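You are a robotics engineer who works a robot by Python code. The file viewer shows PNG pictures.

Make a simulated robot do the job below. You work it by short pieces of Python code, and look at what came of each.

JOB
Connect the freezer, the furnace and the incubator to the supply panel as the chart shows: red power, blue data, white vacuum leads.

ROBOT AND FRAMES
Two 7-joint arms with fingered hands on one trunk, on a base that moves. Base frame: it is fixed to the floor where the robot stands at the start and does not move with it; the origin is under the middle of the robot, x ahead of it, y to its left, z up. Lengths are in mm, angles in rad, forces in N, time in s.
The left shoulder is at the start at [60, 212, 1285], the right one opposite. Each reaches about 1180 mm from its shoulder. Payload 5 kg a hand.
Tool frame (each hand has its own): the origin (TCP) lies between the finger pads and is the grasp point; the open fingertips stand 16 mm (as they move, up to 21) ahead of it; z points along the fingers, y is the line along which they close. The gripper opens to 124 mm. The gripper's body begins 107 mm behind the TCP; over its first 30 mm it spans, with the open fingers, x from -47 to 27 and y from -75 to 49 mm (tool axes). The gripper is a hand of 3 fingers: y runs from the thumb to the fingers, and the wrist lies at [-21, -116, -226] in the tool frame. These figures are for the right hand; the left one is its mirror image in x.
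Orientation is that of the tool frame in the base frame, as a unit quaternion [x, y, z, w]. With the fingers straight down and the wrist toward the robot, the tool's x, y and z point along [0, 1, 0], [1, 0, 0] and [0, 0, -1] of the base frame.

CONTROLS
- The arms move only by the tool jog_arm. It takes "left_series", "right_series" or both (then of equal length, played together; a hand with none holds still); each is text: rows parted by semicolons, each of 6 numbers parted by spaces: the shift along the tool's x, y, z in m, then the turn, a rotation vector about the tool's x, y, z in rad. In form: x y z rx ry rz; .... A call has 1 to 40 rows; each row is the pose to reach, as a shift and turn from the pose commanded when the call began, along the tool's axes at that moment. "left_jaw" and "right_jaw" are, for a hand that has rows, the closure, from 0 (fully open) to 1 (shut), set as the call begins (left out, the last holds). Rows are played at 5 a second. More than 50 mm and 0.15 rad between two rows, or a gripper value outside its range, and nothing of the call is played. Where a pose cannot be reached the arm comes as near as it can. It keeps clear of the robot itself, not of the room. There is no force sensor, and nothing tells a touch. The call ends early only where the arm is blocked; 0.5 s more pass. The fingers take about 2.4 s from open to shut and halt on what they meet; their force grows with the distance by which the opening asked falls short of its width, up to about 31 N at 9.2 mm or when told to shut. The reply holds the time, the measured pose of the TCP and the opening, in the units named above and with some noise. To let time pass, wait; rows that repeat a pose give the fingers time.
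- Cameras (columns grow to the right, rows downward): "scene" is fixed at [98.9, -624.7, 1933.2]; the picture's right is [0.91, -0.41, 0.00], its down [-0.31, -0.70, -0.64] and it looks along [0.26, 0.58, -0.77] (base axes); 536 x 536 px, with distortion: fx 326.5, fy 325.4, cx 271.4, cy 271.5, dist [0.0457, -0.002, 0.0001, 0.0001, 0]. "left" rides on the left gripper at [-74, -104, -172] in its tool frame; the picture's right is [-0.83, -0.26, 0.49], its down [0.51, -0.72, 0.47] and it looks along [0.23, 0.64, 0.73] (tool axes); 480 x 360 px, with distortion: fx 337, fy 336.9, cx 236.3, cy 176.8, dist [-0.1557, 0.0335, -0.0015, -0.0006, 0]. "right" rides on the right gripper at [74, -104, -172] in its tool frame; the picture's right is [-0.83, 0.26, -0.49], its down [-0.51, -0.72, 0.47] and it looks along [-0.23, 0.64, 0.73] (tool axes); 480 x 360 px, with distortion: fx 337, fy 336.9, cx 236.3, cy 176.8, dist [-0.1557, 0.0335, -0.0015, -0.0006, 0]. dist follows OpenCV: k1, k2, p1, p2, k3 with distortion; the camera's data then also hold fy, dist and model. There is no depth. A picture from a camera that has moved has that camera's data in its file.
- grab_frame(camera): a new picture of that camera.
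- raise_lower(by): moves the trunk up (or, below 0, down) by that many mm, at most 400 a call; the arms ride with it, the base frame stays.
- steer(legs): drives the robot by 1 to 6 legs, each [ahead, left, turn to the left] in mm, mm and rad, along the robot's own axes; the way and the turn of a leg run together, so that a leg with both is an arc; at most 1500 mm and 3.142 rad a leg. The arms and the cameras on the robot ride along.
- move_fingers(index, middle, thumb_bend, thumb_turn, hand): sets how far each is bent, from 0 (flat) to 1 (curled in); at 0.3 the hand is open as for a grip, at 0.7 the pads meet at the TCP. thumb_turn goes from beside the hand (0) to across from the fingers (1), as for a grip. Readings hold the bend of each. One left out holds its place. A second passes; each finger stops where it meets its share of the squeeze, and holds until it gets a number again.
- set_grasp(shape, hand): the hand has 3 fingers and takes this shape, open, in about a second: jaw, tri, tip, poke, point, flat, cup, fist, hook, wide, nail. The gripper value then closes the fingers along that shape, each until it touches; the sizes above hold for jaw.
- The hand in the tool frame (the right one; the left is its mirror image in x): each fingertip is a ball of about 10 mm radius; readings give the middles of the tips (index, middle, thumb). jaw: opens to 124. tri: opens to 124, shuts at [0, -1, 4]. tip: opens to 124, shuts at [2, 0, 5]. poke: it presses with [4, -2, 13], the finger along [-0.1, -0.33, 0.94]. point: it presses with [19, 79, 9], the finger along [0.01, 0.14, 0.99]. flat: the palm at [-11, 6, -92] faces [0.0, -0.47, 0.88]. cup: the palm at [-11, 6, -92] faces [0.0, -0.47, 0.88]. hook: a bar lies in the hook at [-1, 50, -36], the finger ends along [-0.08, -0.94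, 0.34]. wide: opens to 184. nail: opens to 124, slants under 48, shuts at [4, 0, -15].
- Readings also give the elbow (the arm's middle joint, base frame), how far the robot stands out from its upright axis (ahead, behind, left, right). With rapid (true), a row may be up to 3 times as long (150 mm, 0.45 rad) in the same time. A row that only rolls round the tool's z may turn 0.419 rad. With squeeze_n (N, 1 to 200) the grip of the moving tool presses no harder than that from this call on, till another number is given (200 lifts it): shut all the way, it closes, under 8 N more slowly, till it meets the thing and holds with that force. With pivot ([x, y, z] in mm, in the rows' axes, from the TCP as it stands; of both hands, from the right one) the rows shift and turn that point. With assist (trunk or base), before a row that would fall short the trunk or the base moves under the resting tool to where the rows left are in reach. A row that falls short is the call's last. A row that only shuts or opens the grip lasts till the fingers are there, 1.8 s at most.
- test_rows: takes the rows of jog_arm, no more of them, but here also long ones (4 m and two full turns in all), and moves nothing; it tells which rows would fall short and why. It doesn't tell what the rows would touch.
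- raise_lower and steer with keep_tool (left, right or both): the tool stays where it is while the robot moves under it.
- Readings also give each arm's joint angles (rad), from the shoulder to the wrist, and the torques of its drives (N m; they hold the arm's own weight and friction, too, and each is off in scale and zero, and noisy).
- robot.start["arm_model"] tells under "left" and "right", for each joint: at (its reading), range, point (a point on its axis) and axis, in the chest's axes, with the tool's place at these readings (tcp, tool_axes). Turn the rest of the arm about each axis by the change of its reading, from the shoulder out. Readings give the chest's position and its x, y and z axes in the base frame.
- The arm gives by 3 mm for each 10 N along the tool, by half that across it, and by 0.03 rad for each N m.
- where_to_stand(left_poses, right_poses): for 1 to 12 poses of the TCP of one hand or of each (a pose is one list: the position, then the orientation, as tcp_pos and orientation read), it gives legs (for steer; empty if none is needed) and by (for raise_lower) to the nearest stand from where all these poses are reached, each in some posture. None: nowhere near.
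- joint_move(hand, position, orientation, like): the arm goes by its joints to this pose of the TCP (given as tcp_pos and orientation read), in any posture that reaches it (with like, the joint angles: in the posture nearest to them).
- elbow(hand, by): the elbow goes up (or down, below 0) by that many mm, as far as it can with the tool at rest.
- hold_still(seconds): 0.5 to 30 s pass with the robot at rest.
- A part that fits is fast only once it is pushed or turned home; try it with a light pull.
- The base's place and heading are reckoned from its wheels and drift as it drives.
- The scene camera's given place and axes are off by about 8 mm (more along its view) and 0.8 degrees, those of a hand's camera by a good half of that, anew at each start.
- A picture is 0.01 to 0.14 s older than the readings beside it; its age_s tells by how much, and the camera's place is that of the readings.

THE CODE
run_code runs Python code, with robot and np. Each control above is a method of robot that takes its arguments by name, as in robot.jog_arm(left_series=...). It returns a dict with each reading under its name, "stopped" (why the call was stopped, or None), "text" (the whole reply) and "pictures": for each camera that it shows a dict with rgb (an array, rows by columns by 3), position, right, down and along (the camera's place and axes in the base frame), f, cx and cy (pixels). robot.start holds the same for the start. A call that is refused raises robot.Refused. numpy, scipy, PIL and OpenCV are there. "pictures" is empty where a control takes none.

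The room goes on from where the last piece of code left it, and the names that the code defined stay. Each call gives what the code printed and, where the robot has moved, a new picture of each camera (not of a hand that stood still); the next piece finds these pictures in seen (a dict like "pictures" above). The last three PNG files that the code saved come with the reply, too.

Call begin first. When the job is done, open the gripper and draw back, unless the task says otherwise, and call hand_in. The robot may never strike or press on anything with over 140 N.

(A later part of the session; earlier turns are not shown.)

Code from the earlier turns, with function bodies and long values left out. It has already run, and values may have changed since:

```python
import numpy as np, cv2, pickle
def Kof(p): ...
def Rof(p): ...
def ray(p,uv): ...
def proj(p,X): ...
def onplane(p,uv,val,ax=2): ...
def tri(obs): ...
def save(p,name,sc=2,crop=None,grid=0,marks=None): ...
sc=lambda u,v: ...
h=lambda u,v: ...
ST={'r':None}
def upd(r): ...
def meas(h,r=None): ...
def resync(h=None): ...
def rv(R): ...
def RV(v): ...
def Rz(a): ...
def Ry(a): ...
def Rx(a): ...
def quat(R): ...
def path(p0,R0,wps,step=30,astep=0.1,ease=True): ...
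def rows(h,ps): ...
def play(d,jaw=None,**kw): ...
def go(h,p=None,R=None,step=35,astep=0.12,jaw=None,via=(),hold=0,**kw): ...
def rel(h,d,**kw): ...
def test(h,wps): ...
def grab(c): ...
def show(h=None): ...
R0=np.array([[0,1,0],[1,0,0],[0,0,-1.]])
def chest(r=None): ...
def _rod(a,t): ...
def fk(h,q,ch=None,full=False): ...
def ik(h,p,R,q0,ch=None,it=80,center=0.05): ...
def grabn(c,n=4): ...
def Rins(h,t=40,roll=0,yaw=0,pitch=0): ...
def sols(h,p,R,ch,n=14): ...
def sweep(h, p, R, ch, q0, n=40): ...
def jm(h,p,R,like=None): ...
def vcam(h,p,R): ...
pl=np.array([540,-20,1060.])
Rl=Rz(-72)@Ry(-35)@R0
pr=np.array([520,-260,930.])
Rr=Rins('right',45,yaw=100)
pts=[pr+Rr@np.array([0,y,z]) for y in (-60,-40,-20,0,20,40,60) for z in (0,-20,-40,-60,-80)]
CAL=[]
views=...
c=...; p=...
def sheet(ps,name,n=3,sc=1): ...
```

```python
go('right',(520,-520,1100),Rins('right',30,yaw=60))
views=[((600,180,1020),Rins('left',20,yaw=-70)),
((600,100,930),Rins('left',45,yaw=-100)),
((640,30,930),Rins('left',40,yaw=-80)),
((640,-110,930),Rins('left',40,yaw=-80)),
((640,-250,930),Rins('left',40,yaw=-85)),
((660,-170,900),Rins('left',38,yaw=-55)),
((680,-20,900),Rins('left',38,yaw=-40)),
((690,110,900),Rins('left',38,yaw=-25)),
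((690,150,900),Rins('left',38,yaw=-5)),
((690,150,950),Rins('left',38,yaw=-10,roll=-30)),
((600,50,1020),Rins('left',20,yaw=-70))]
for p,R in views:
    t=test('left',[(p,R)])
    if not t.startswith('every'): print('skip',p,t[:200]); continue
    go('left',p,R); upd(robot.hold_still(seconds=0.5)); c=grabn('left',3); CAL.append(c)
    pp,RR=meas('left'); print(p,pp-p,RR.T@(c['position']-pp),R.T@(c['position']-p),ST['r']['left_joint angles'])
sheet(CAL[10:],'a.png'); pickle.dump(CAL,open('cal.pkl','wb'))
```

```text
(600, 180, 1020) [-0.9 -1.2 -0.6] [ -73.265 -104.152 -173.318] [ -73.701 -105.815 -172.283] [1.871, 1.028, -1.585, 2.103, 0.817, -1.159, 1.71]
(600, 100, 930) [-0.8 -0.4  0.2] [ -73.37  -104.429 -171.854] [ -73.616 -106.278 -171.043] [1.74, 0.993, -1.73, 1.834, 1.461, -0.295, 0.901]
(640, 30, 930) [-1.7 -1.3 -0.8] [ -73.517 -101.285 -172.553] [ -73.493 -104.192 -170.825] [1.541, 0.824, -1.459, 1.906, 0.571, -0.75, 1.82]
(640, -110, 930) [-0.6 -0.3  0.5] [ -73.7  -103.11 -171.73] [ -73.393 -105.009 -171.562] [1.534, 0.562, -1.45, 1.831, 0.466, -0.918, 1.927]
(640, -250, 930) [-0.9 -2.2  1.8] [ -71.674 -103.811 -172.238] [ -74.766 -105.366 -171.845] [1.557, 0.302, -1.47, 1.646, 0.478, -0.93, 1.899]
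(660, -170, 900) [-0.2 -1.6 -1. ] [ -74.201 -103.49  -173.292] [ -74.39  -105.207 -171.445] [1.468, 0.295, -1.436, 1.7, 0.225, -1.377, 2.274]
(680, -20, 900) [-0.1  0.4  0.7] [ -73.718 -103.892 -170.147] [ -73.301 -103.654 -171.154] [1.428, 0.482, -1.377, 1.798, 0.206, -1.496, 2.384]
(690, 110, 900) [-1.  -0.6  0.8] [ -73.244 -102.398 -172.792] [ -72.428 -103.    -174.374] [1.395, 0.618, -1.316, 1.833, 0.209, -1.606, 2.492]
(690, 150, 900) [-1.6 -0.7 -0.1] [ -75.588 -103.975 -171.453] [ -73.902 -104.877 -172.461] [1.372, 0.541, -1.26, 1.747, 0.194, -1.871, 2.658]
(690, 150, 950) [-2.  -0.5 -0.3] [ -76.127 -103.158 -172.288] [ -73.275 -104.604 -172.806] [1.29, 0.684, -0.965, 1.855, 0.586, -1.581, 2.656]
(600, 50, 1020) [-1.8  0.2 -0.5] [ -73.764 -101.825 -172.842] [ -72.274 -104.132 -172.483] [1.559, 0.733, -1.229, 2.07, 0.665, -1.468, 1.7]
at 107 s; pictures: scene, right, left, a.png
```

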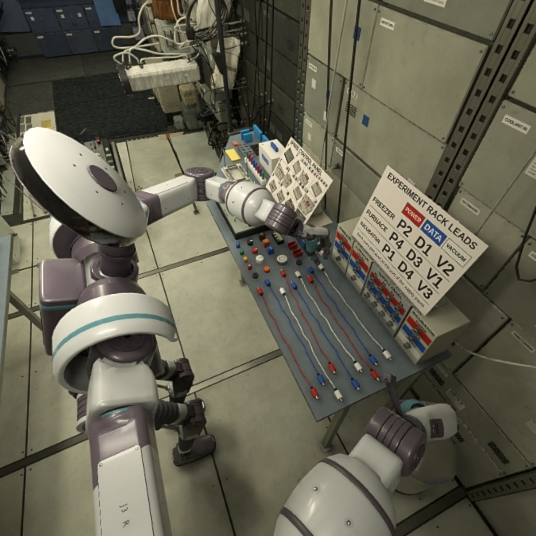

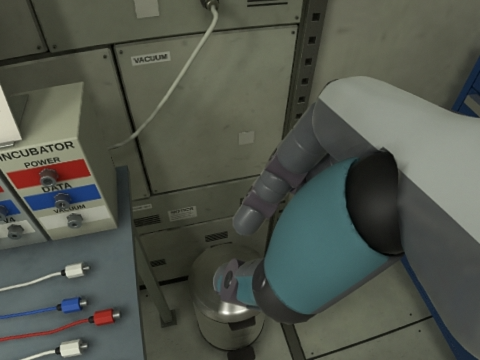

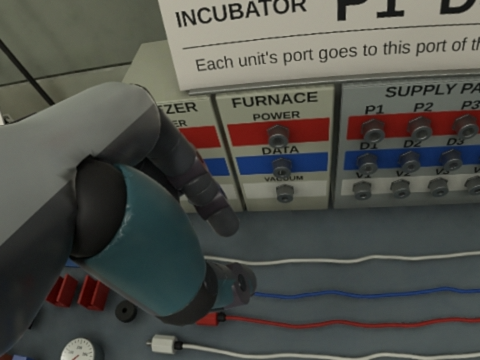

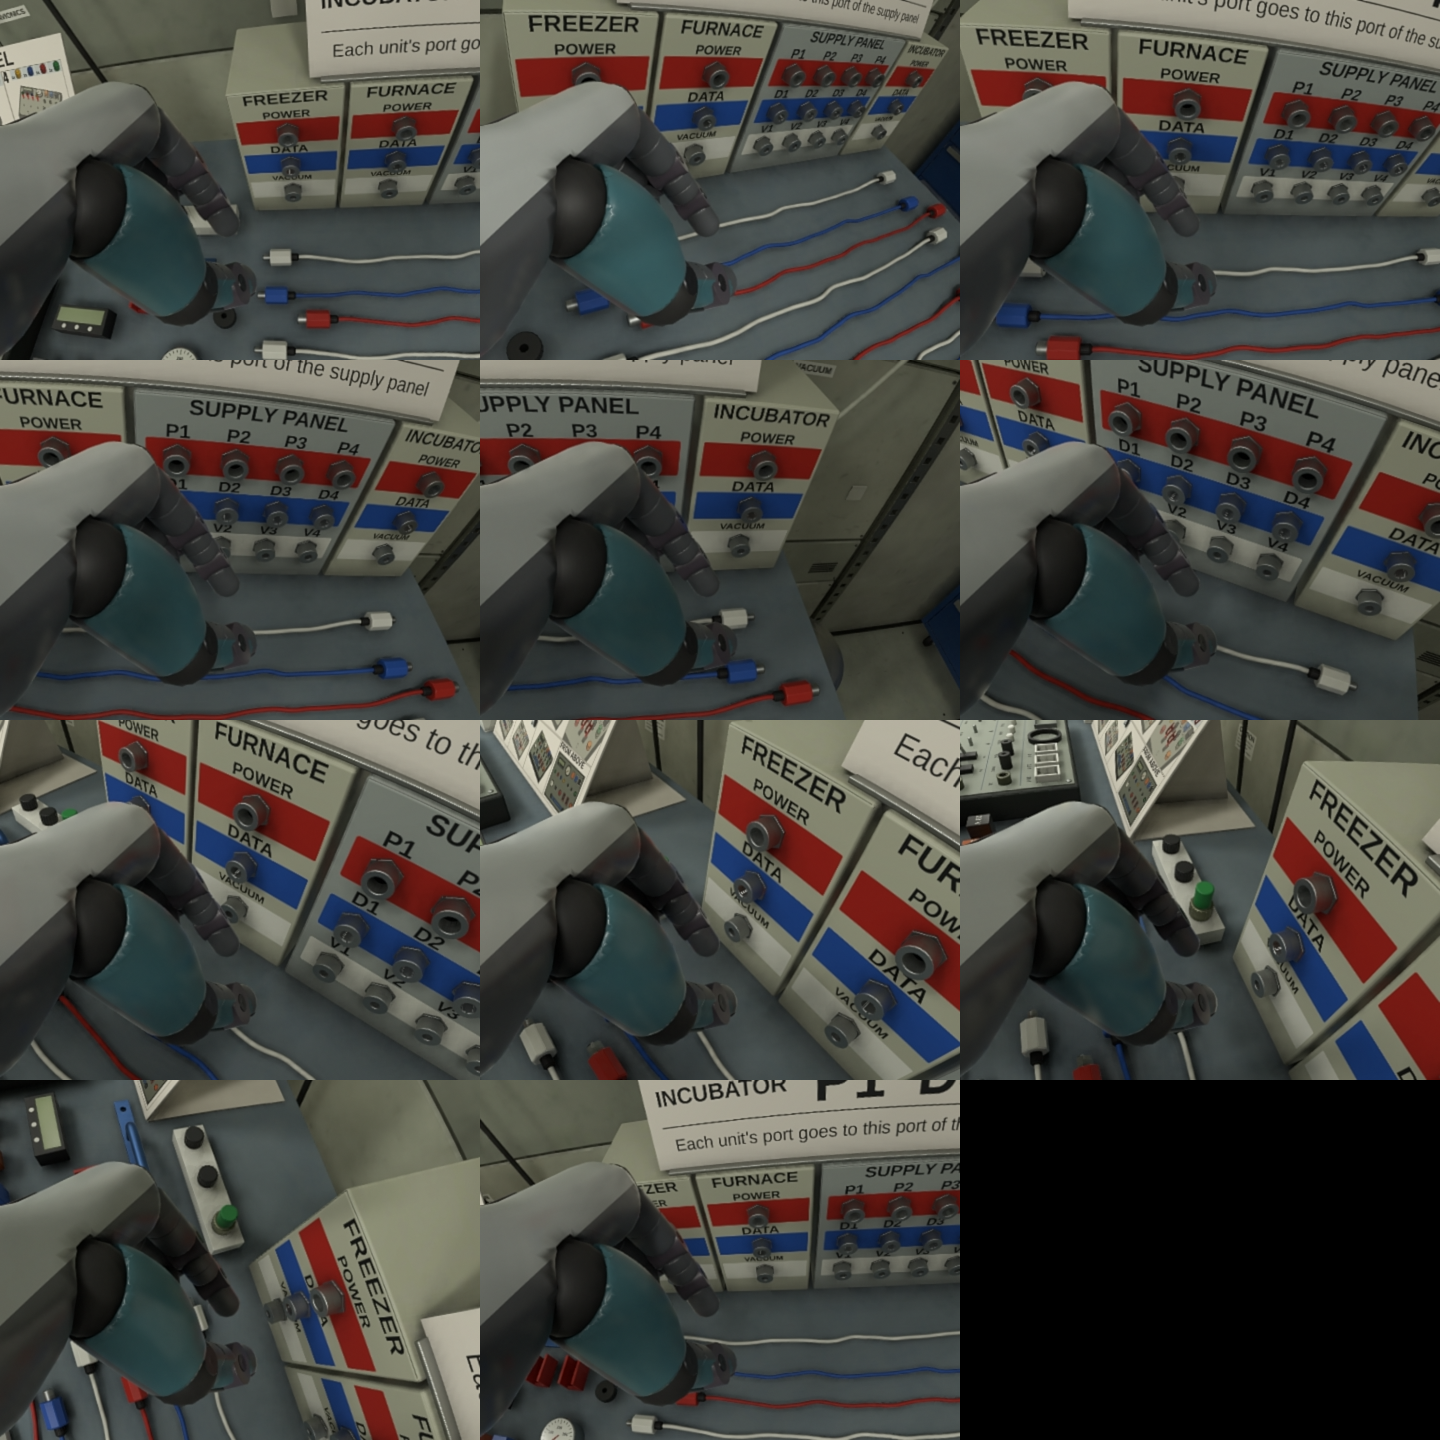

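```python
lib4=r'''
from scipy.optimize import least_squares
from scipy import ndimage as ndi
def fproj(p,X,t=None,R=None):
    t=np.array(p['position']) if t is None else t; R=Rof(p) if R is None else R
    c=(np.asarray(X,float)-t)@R; z=np.maximum(c[...,2],1e-3); x=c[...,0]/z; y=c[...,1]/z
    k1,k2,p1,p2,k3=p['dist']; r2=x*x+y*y; f=1+k1*r2+k2*r2*r2
    u=p['f']*(x*f+2*p1*x*y+p2*(r2+2*x*x))+p['cx']; v=p['fy']*(y*f+p1*(r2+2*y*y)+2*p2*x*y)+p['cy']
    return np.stack([u,v],-1)
def withpose(p,t,R):
    q=dict(p); q['position']=np.array(t,float); q['right'],q['down'],q['along']=R.T; return q
HP=np.array([(322,70),(480,100),(480,360),(420,330),(400,272),(300,332),(250,320),(206,304),(208,258),(224,235),(226,205),(266,146),(308,98)])
HM={}
for h_,pp_ in [('right',HP),('left',np.array([(472-x if x<480 else 0,y+2) for x,y in HP]))]:
    m=np.zeros((360,480),np.uint8); cv2.fillPoly(m,[pp_.astype(np.int32)],1); HM[h_]=cv2.dilate(m,np.ones((9,9),np.uint8))
def sample(p,X,mask=True):
    uv=fproj(p,X).astype(np.float32); im=cv2.remap(p['rgb'],uv[...,0],uv[...,1],cv2.INTER_CUBIC)
    ok=np.ones(p['rgb'].shape[:2],np.uint8)
    if mask and p['cam'] in HM: ok=1-HM[p['cam']]
    ok=ok.copy(); ok[:2]=0;ok[-2:]=0;ok[:,:2]=0;ok[:,-2:]=0
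    m=cv2.remap(ok,uv[...,0],uv[...,1],cv2.INTER_NEAREST)&(((X-p['position'])@np.array(p['along']))>20)
    return im,m.astype(bool)
Y0,Z0,SS=230.,1010.,2.
def ogrid(x,dx=0):
    yy,zz=np.meshgrid(Y0-np.arange(1280)/SS,Z0-np.arange(460)/SS); return np.stack([x+dx*yy,yy,zz],-1)
'''
open('lib4.py','w').write(lib4); exec(lib4)
G=ogrid(776)
ims=[]
for i in [1,3,9,12,13,14]:
    im,m=sample(CAL[i],G); ims.append(im*m[...,None])
save(np.vstack(ims[:3]),'a.png',1); save(np.vstack(ims[3:]),'b.png',1)
```

```text
at 107 s; pictures: a.png, b.png
```

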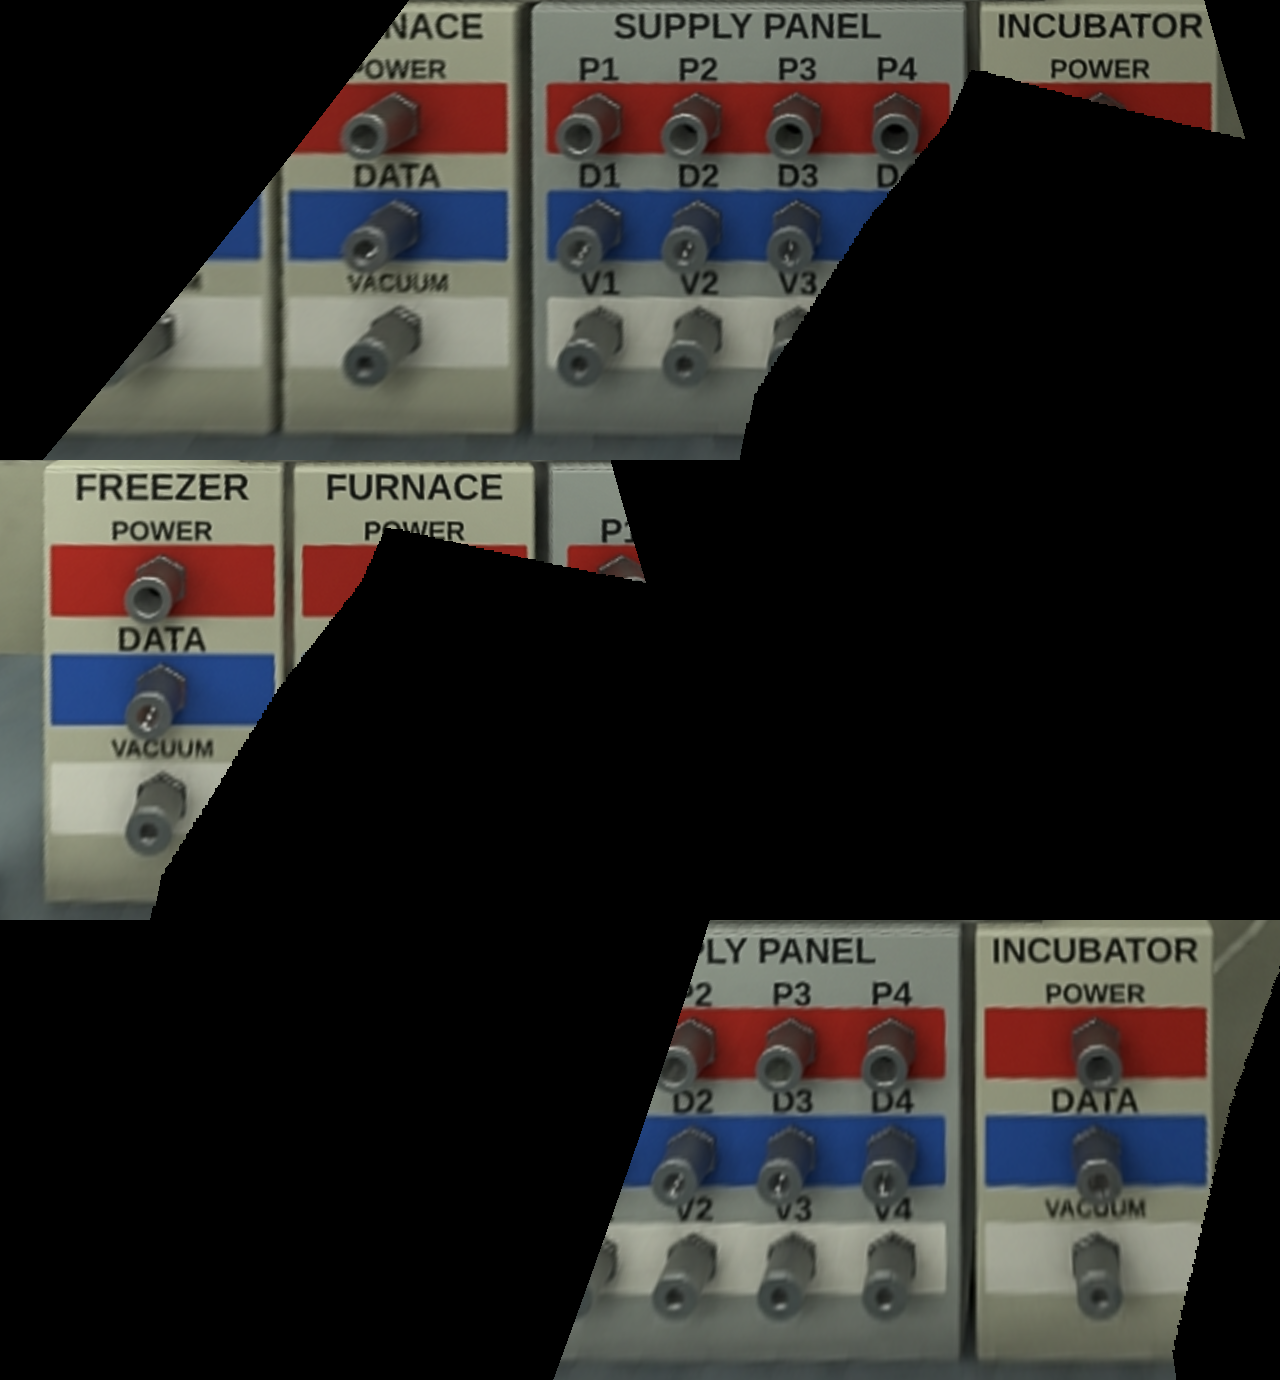

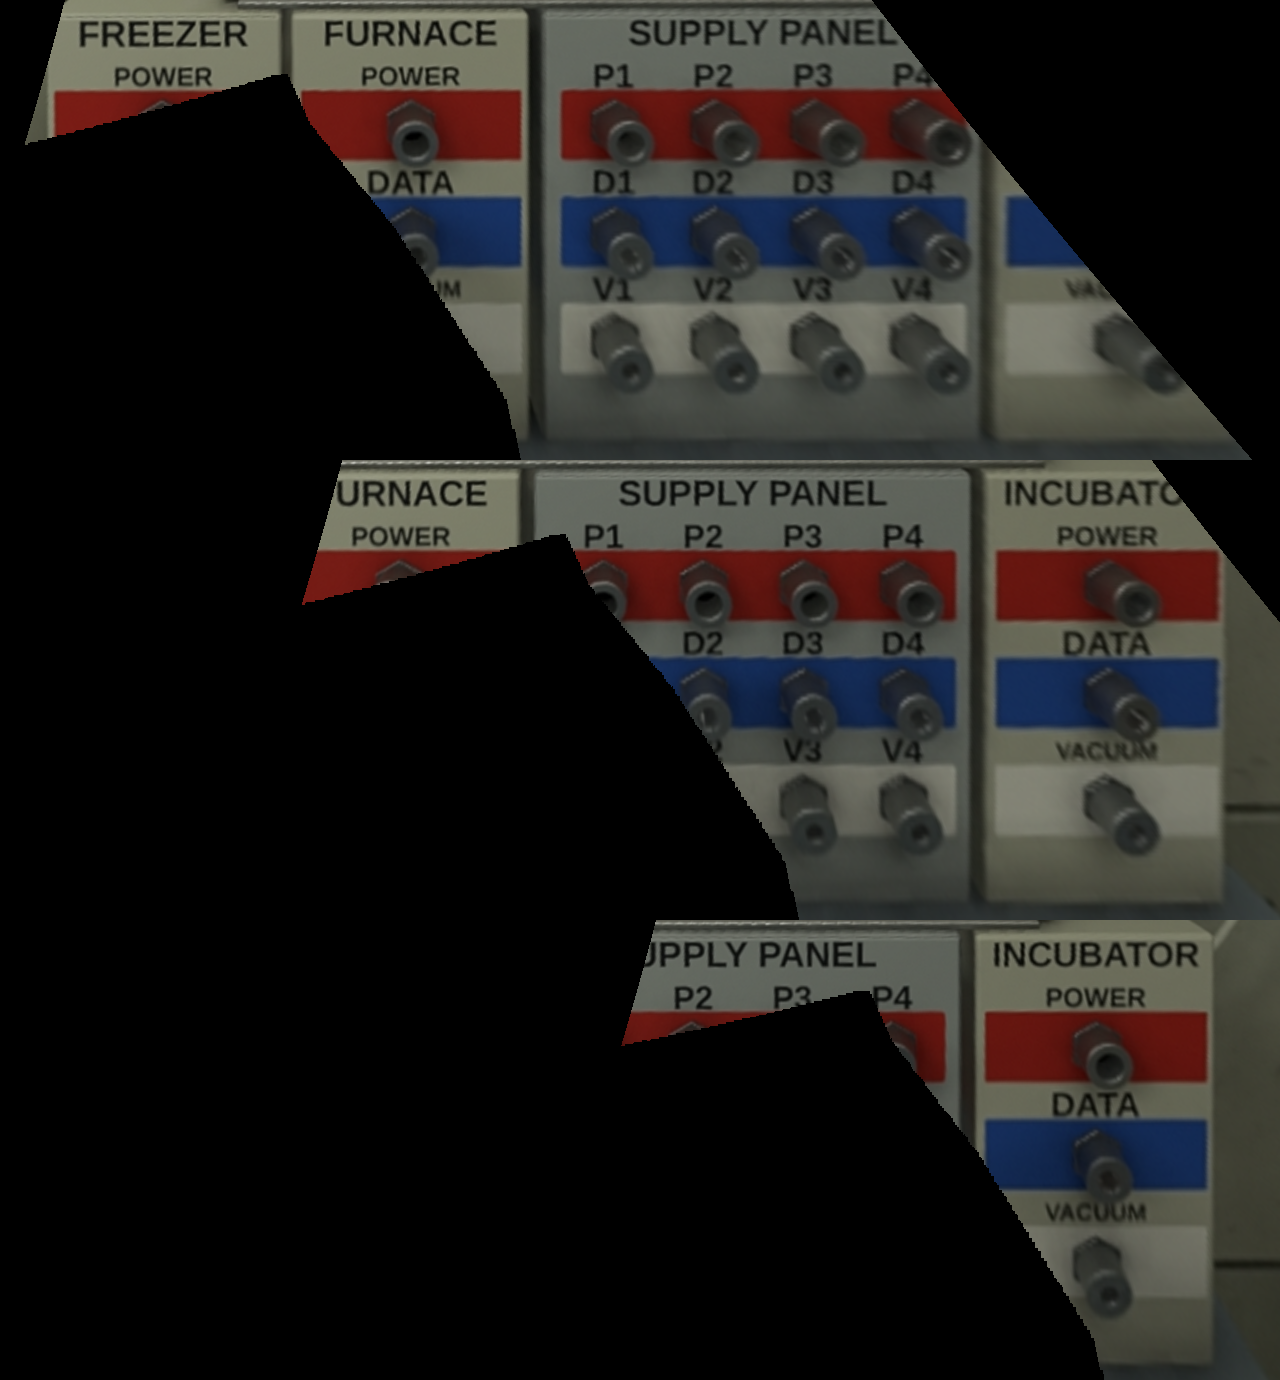

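```python
def gray(im): return im.astype(np.float32)@np.array([.3,.55,.15],np.float32)
def subpk(r):
    _,mx,_,(x,y)=cv2.minMaxLoc(r)
    if x<1 or y<1 or x>r.shape[1]-2 or y>r.shape[0]-2: return None
    g=np.array([r[y,x+1]-r[y,x-1],r[y+1,x]-r[y-1,x]])/2
    H=np.array([[r[y,x+1]+r[y,x-1]-2*r[y,x],(r[y+1,x+1]+r[y-1,x-1]-r[y+1,x-1]-r[y-1,x+1])/4],[0,r[y+1,x]+r[y-1,x]-2*r[y,x]]]);H[1,0]=H[0,1]
    if np.linalg.det(H)<=0: return None
    d=-np.linalg.solve(H,g)
    if np.abs(d).max()>1.2: return None
    return x+d[0],y+d[1],mx
def match(tpl,g,m,x,y,W):
    hh,hw=tpl.shape[0]//2,tpl.shape[1]//2
    x0,x1,y0,y1=max(0,x-hw-W),min(g.shape[1],x+hw+W+1),max(0,y-hh-W),min(g.shape[0],y+hh+W+1)
    if x1-x0<tpl.shape[1]+3 or y1-y0<tpl.shape[0]+3: return None
    r=cv2.matchTemplate(g[y0:y1,x0:x1],tpl,cv2.TM_CCOEFF_NORMED); k=subpk(r)
    if k is None: return None
    X,Y=x0+k[0]+hw,y0+k[1]+hh; xi,yi=int(round(X)),int(round(Y))
    if not m[max(0,yi-hh):yi+hh+1,max(0,xi-hw):xi+hw+1].all(): return None
    return X,Y,k[2]
PYS=[149,24,-71,-120.5,-170,-219,-319]; PZS=[950,896,842]
def portmask(p,G,xf,pys=None,pzs=None,rad=19):
    # where ports hide the face in this view
    m=np.zeros(G.shape[:2],np.uint8); o=np.array(p['position'])
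    for y in (pys or PYS):
        for z in (pzs or PZS):
            a=np.array([xf,y,z]); b=np.array([xf-18,y,z]); b=o+(b-o)*(xf-o[0])/(b[0]-o[0])
            f=lambda v:(int((Y0-v[1])*SS),int((Z0-v[2])*SS))
            cv2.line(m,f(a),f(b),1,int(rad*2*SS))
    return m>0
def tracks(views,xf,W,dxs=0,rad=17):
    G=ogrid(xf,dxs); O=[]
    for p in views:
        im,m=sample(p,G); m&=~portmask(p,G,xf,rad=rad); O.append((cv2.GaussianBlur(gray(im),(0,0),1.0),m))
    T=[]; used=np.zeros(G.shape[:2],np.uint8)
    for i in [3,12,13,14,1,2,9,4,5,15,16,17,6]:
        g,m=O[i]; mm=cv2.erode(m.astype(np.uint8),np.ones((25,29),np.uint8),borderValue=0); mm[:16]=0; mm[385:]=0; mm[:,:40]=0; mm[:,1225:]=0
        mm[used>=2]=0
        cs=cv2.goodFeaturesToTrack(g,80,0.02,20,mask=mm,blockSize=11)
        if cs is None: continue
        for x,y in cs[:,0].astype(int):
            if min(abs(x-v) for v in(283,530,972))<12: continue
            tpl=g[y-12:y+13,x-14:x+15]; ob=[(i,x,y)]
            for j,(g2,m2) in enumerate(O):
                if j!=i:
                    k=match(tpl,g2,m2,x,y,W)
                    if k and k[2]>0.9: ob.append((j,k[0],k[1]))
            if len(ob)>=3:
                used[y-10:y+11,x-10:x+11]+=1
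                w=lambda a,b:np.array([xf+dxs*(Y0-a/SS),Y0-a/SS,Z0-b/SS])
                T.append((w(x,y),[(j,fproj(views[j],w(a,b))) for j,a,b in ob]))
    return T
T=tracks(CAL,776,24); print(len(T),np.bincount([j for t in T for j,_ in t[1]],minlength=len(CAL)))
from scipy.sparse import lil_matrix
def corr(p,mt):
    R=Rof(p); return np.array(p['position'])+R@mt[:3],R@RV(mt[3:]/1000)
def BA(T,views,sp=1.0,sa=3.,x0=None,planar=None):
    n=len(views); N=len(T); oi=np.array([j for t in T for j,_ in t[1]]); pi=np.array([k for k,t in enumerate(T) for _ in t[1]]); uv=np.array([u for t in T for _,u in t[1]])
    hi=[0 if p['cam']=='right' else 1 for p in views]
    def poses(x):
        out=[]
        for j,p in enumerate(views):
            t,R=corr(p,x[6*hi[j]:6*hi[j]+6]); d=x[12+6*j:18+6*j]; out.append((t+d[:3],RV(d[3:]/1000)@R))
        return out
    def f(x):
        X=x[12+6*n:].reshape(-1,3); r=np.zeros_like(uv)
        for j,(t,R) in enumerate(poses(x)):
            k=oi==j; r[k]=fproj(views[j],X[pi[k]],t,R)-uv[k]
        r/=0.25; e=np.linalg.norm(r,axis=1,keepdims=True); r=r*np.sqrt(np.log1p((e/2)**2)/((e/2)**2+1e-12)+1e-12) if rob else r
        return np.r_[r.ravel(),x[:12]/np.tile([4,4,4,8,8,8],2),x[12:12+6*n]/np.tile([sp]*3+[sa]*3,n)]
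    S=lil_matrix((2*len(uv)+12+6*n,12+6*n+3*N),dtype=int)
    for k,(j,i) in enumerate(zip(oi,pi)):
        for c in list(range(6*hi[j],6*hi[j]+6))+list(range(12+6*j,18+6*j))+list(range(12+6*n+3*i,15+6*n+3*i)): S[2*k,c]=1;S[2*k+1,c]=1
    for c in range(12+6*n): S[2*len(uv)+c,c]=1
    x=np.r_[np.zeros(12+6*n) if x0 is None else x0[:12+6*n],np.array([t[0] for t in T]).ravel()]
    from scipy.optimize._numdiff import approx_derivative,group_columns
    from scipy.sparse.linalg import spsolve
    import scipy.sparse as sps
    gr=group_columns(S)
    for rob,its in [(False,3),(True,15)]:
        for it in range(its):
            r=f(x); J=approx_derivative(f,x,method='2-point',abs_step=1e-4,sparsity=(S,gr)).tocsc()
            dx=-spsolve((J.T@J+1e-4*sps.eye(len(x))).tocsc(),J.T@r); a=1
            while a>.01 and (f(x+a*dx)**2).sum()>(r**2).sum(): a/=2
            x=x+a*dx
    rob=False; r=f(x)[:2*len(uv)].reshape(-1,2)*.25; e=np.linalg.norm(r,axis=1); print('med px',np.median(e),'90%',np.percentile(e,90))
    return x,poses(x),x[12+6*n:].reshape(-1,3)
x,PS,X=BA(T,CAL)
print(x[:12].reshape(2,6)); print(x[12:12+6*len(CAL)].reshape(-1,6))
for a,b in [(90,230),(-35,90),(-255,-35),(-390,-255)]:
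    k=(X[:,1]>a)&(X[:,1]<b); A=np.c_[np.ones(k.sum()),X[k,1]-(a+b)/2,X[k,2]-900]; c=least_squares(lambda c:A@c-X[k,0],[776,0,0],loss='soft_l1',f_scale=.3).x; print(a,b,k.sum(),c[0],c[1:]*1000,np.median(np.abs(A@c-X[k,0])))
```

```text
408 [212 210 259 132 148 131  98  80  33 147 165 209 218 236 157 153 125 120  88  15 150]
med px 0.05199176455964867 90% 0.15625006921010892
[[-0.988 -1.032  0.254 -3.751 -2.386 -0.134]
 [ 2.914 -2.691 -2.862 -5.071 -6.131 -2.767]]
[[-0.184 -0.502  0.566  0.577  0.772  1.05 ]
 [-1.703  0.285  0.047  1.082  0.484  0.754]
 [ 0.728 -0.777  0.214  0.176 -0.054 -0.411]
 [ 2.     0.244 -1.302 -0.039 -0.32  -0.152]
 [ 0.433 -0.062 -0.34  -0.781  0.535 -0.755]
 [-1.157 -0.119  0.348 -0.385  1.472  1.443]
 [ 1.2   -0.562  0.379 -0.131 -0.18  -0.477]
 [-0.027  1.141  0.384  0.231  1.132 -2.155]
 [ 1.091 -0.279  0.586  0.243 -0.372  0.808]
 [-0.673 -0.398 -0.844  1.133 -1.645  0.654]
 [ 0.51   0.061 -0.789  0.026 -0.617  0.066]
 [ 0.427 -0.298  1.111  0.889  1.567 -0.882]
 [-1.333 -0.169  1.042  1.846  0.138 -0.291]
 [-0.351  0.066  0.331 -0.049 -0.346 -0.801]
 [-0.08  -0.09   0.623 -0.995 -0.539 -1.335]
 [-0.464  1.38  -0.388  0.451 -0.513  1.936]
 [-0.627  0.609  0.655  0.315  0.837  2.032]
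 [ 1.471 -1.177 -0.471 -0.14  -0.474  1.045]
 [ 0.031  1.351 -0.737 -0.274 -0.792 -0.223]
 [-0.419  0.039 -0.843 -1.095 -1.332 -0.245]
 [-0.78  -0.534 -0.408  1.083  0.217 -0.151]]
90 230 91 765.9849307075026 [-2.013 -0.248] 0.07383132166671658
-35 90 106 766.2974155896167 [ 0.725 -2.617] 0.08018794379853489
-255 -35 102 766.1738610935911 [-0.58  -1.219] 0.018571533753856784
-390 -255 109 766.3410405522242 [ 0.952 -2.469] 0.08906627349165319
at 107 s; pictures: none, as the robot has not moved
```

```python
V=[withpose(p,*ps) for p,ps in zip(CAL,PS)]
XF=766.2
im,m=sample(V[3],ogrid(XF)); im2,m2=sample(V[13],ogrid(XF))
G=ogrid(XF); acc=np.zeros(G.shape); wt=np.zeros(G.shape[:2]); acc2=acc.copy(); wt2=wt.copy()
for p in V:
    im,m=sample(p,G); d=G-p['position']; r=np.linalg.norm(d,axis=-1); w=(d[...,0]/r/r*300)**4*m
    acc2+=im*w[...,None]; wt2+=w
ortho=(acc2/np.maximum(wt2,1e-9)[...,None]).astype(np.uint8); save(ortho,'a.png',1,grid=50)
outs=[]
for xx in [748,750,752]:
    G=ogrid(xx); acc=np.zeros(G.shape); wt=np.zeros(G.shape[:2])
    for p in V:
        im,m=sample(p,G); d=G-p['position']; r=np.linalg.norm(d,axis=-1); w=(d[...,0]/r/r*300)**2*m
        acc+=im*w[...,None]; wt+=w
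    outs.append((acc/np.maximum(wt,1e-9)[...,None]).astype(np.uint8)[70:390])
save(np.vstack(outs),'b.png',1)
```

```text
at 107 s; pictures: a.png, b.png
```

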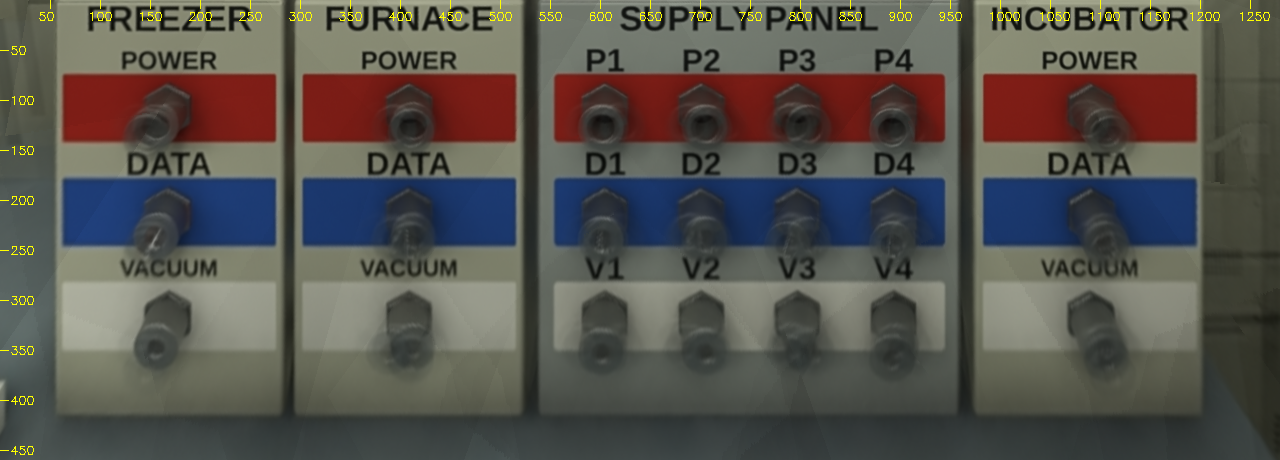

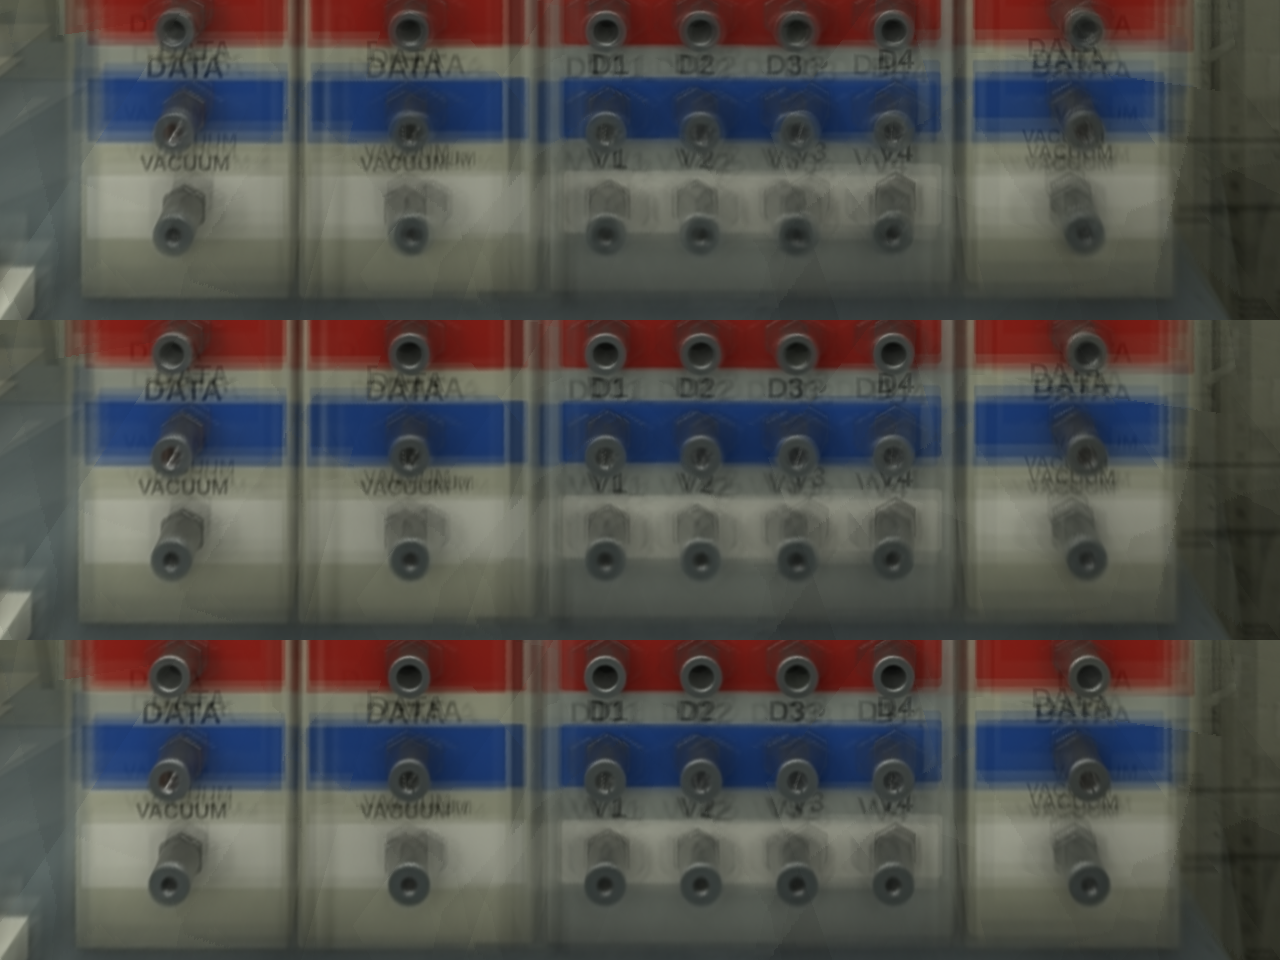

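```python
PYS=[145.5,25.5,-72.5,-120.5,-168.5,-216.5,-314.5]; PZS=[956.5,904.5,852.5]
def portimg(views,x,y,z,H=14,S=6,pw=2):
    a=(np.arange(2*H*S+1)-H*S)/S; yy,zz=np.meshgrid(y-a,z-a); G=np.stack([x+0*yy,yy,zz],-1); acc=np.zeros(G.shape); wt=0
    for p in views:
        im,m=sample(p,G)
        if m.all():
            d=np.array([x,y,z])-p['position']; r=np.linalg.norm(d); w=(d[0]/r/r*300)**pw; acc+=im*w; wt+=w
    return acc/max(wt,1e-9)
rowsim=[]
for z in PZS:
    row=[]
    for y in PYS:
        im=np.clip(portimg(V,752.2,y,z)*1.8,0,255).astype(np.uint8); cv2.drawMarker(im,(84,84),(0,255,0),0,8,1); row.append(im)
    rowsim.append(np.hstack(row))
allm=[np.clip(np.mean([portimg(V,xx,y,z,S=6) for y in PYS[1:6]],0)*2,0,255).astype(np.uint8) for xx in (751.7,752.7) for z in PZS]
rowsim.append(np.hstack(allm+[allm[0]*0]))
save(np.vstack(rowsim),'a.png',1.2)
# centre by symmetry of gradient magnitude
def symc(im,S=6):
    g=cv2.GaussianBlur(gray(im),(0,0),1.5); gx=cv2.Sobel(g,cv2.CV_32F,1,0); gy=cv2.Sobel(g,cv2.CV_32F,0,1); n=g.shape[0]; yy,xx=np.mgrid[:n,:n]; c=np.array([n//2,n//2],float)
    for it in range(10):
        dx,dy=xx-c[0],yy-c[1]; r=np.hypot(dx,dy); mg=np.hypot(gx,gy)+1e-6; cs=np.abs(gx*dx+gy*dy)/mg/(r+1e-6)
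        w=(r>2*S)*(r<11*S)*(cs>.95)*np.minimum(mg,np.percentile(mg,90))**2; nx,ny=-gy/mg,gx/mg
        A=np.array([[np.sum(w*nx*nx),np.sum(w*nx*ny)],[np.sum(w*nx*ny),np.sum(w*ny*ny)]]); b=nx*xx+ny*yy; c=np.linalg.solve(A,[np.sum(w*nx*b),np.sum(w*ny*b)])
    return -(c-n//2)/S
for z in PZS: print(np.array([symc(portimg(V,752.2,y,z)) for y in PYS]).T)
```

```text
[[-0.018  0.237  0.298  0.312  0.363  0.302  0.315]
 [ 0.379  0.737  0.562  0.569  0.654  0.68   0.402]]
[[ 0.241  0.215  0.273  0.398  0.539  0.318  0.753]
 [-0.969  1.621  1.059  1.331  1.169  1.229  1.446]]
[[ 0.39   0.231  0.242  0.204  0.351  0.197  0.048]
 [-0.354 -0.425 -0.728 -0.839 -0.759 -0.661 -0.538]]
at 107 s; pictures: a.png
```

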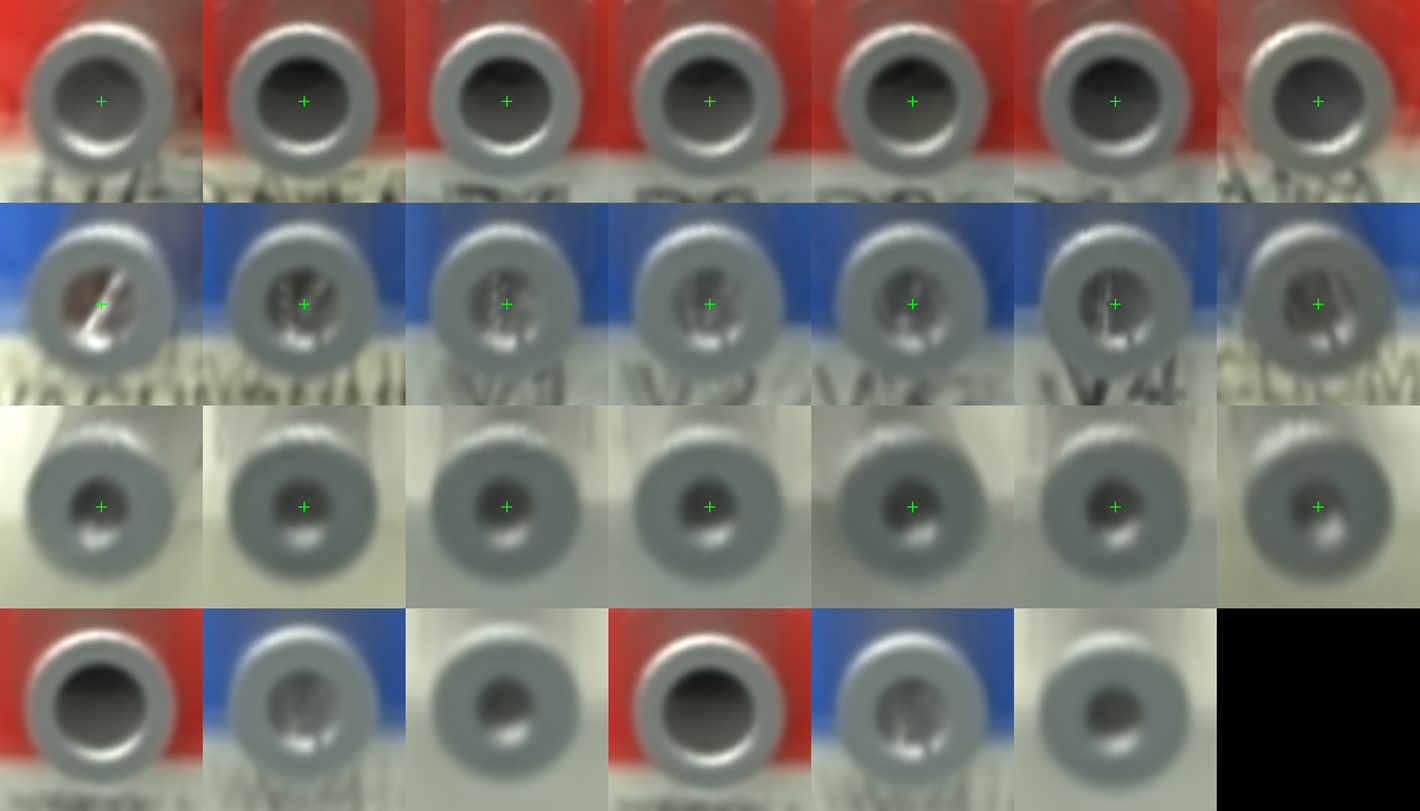

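```python
PYS=[y+.25 for y in PYS]
G=ogrid(XF); acc=np.zeros(G.shape[:2]); wt=np.zeros(G.shape[:2])
ref0=gray(ortho)
for p in V:
    im,m=sample(p,G); m&=~portmask(p,G,XF,rad=14); d=G-p['position']; r=np.linalg.norm(d,axis=-1); w=(d[...,0]/r/r*300)**4*ndi.gaussian_filter(ndi.binary_erosion(m,iterations=4).astype(float),2)*m
    g=gray(im); k=(ndi.gaussian_filter(ref0*m,30)+1e-6)/(ndi.gaussian_filter(g*m,30)+1e-6)
    acc+=g*k*w; wt+=w
REF=(acc/np.maximum(wt,1e-9)).astype(np.float32); REFM=wt>0.01
# stripe edges
for xs in [(70,130),(310,370),(460,510),(1140,1190)]:
    pr_=ortho[:,xs[0]:xs[1]].astype(float).mean(1); gg=np.abs(np.gradient(pr_[:,1]))
    e=[np.sum(np.arange(a-4,a+5)*gg[a-4:a+5]**2)/np.sum(gg[a-4:a+5]**2) for a in (74,141,178,245,282,349,414)]; e=Z0-np.array(e)/SS; print(e,(e[0]+e[1])/2,(e[2]+e[3])/2,(e[4]+e[5])/2)
REFg=cv2.GaussianBlur(REF,(0,0),.8)
mm=cv2.erode(REFM.astype(np.uint8),np.ones((21,25),np.uint8),borderValue=0); mm[:12]=0; mm[380:]=0; mm[:,:58]=0; mm[:,1200:]=0
FE=[(int(x),int(y)) for x,y in cv2.goodFeaturesToTrack(REFg,400,0.003,12,mask=mm,blockSize=9)[:,0]]
stripe=[(int(round((Y0-y)*SS)),v) for y in (198.5,92.5,78.5,-27.5,-47.5,-242.5,-261.5,-367.5) for v in (74,141,178,245,282,349)]
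FE=[f for f in FE if min(abs(f[0]-v) for v in(62,288,530,966,1196))>30]+stripe
dbg=cv2.cvtColor(np.clip(REF*1.5,0,255).astype(np.uint8),cv2.COLOR_GRAY2RGB)
for f in FE: cv2.circle(dbg,f,2,(255,0,0),-1)
save(dbg,'a.png',1); print(len(FE))
cr=[(V[4],(88,342)),(V[15],(375,318)),(V[7],(241,330)),(V[6],(412,310)),(V[18],(72,313)),(V[3],(188,262))]
save(np.vstack([np.hstack([save(np.pad(p['rgb'],((40,40),(40,40),(0,0))),None,6,(u+5,v+5,u+75,v+75)) for p,(u,v) in cr[i:i+3]]) for i in (0,3)]),'b.png',1)
```

```text
[973.172 939.18  921.123 887.205 869.32  835.095 802.912] 956.1758390678552 904.1642284450047 852.207761432384
[973.228 939.226 921.174 887.202 869.279 835.035 802.827] 956.2269667685264 904.1876245002557 852.1570376390457
[973.226 939.232 921.211 887.191 869.271 835.039 802.949] 956.2291759240944 904.2008990771538 852.1553197681111
[973.221 939.19  921.213 887.207 869.348 835.082 802.946] 956.2059047813077 904.210195260014 852.214805909484
237
at 107 s; pictures: a.png, b.png
```

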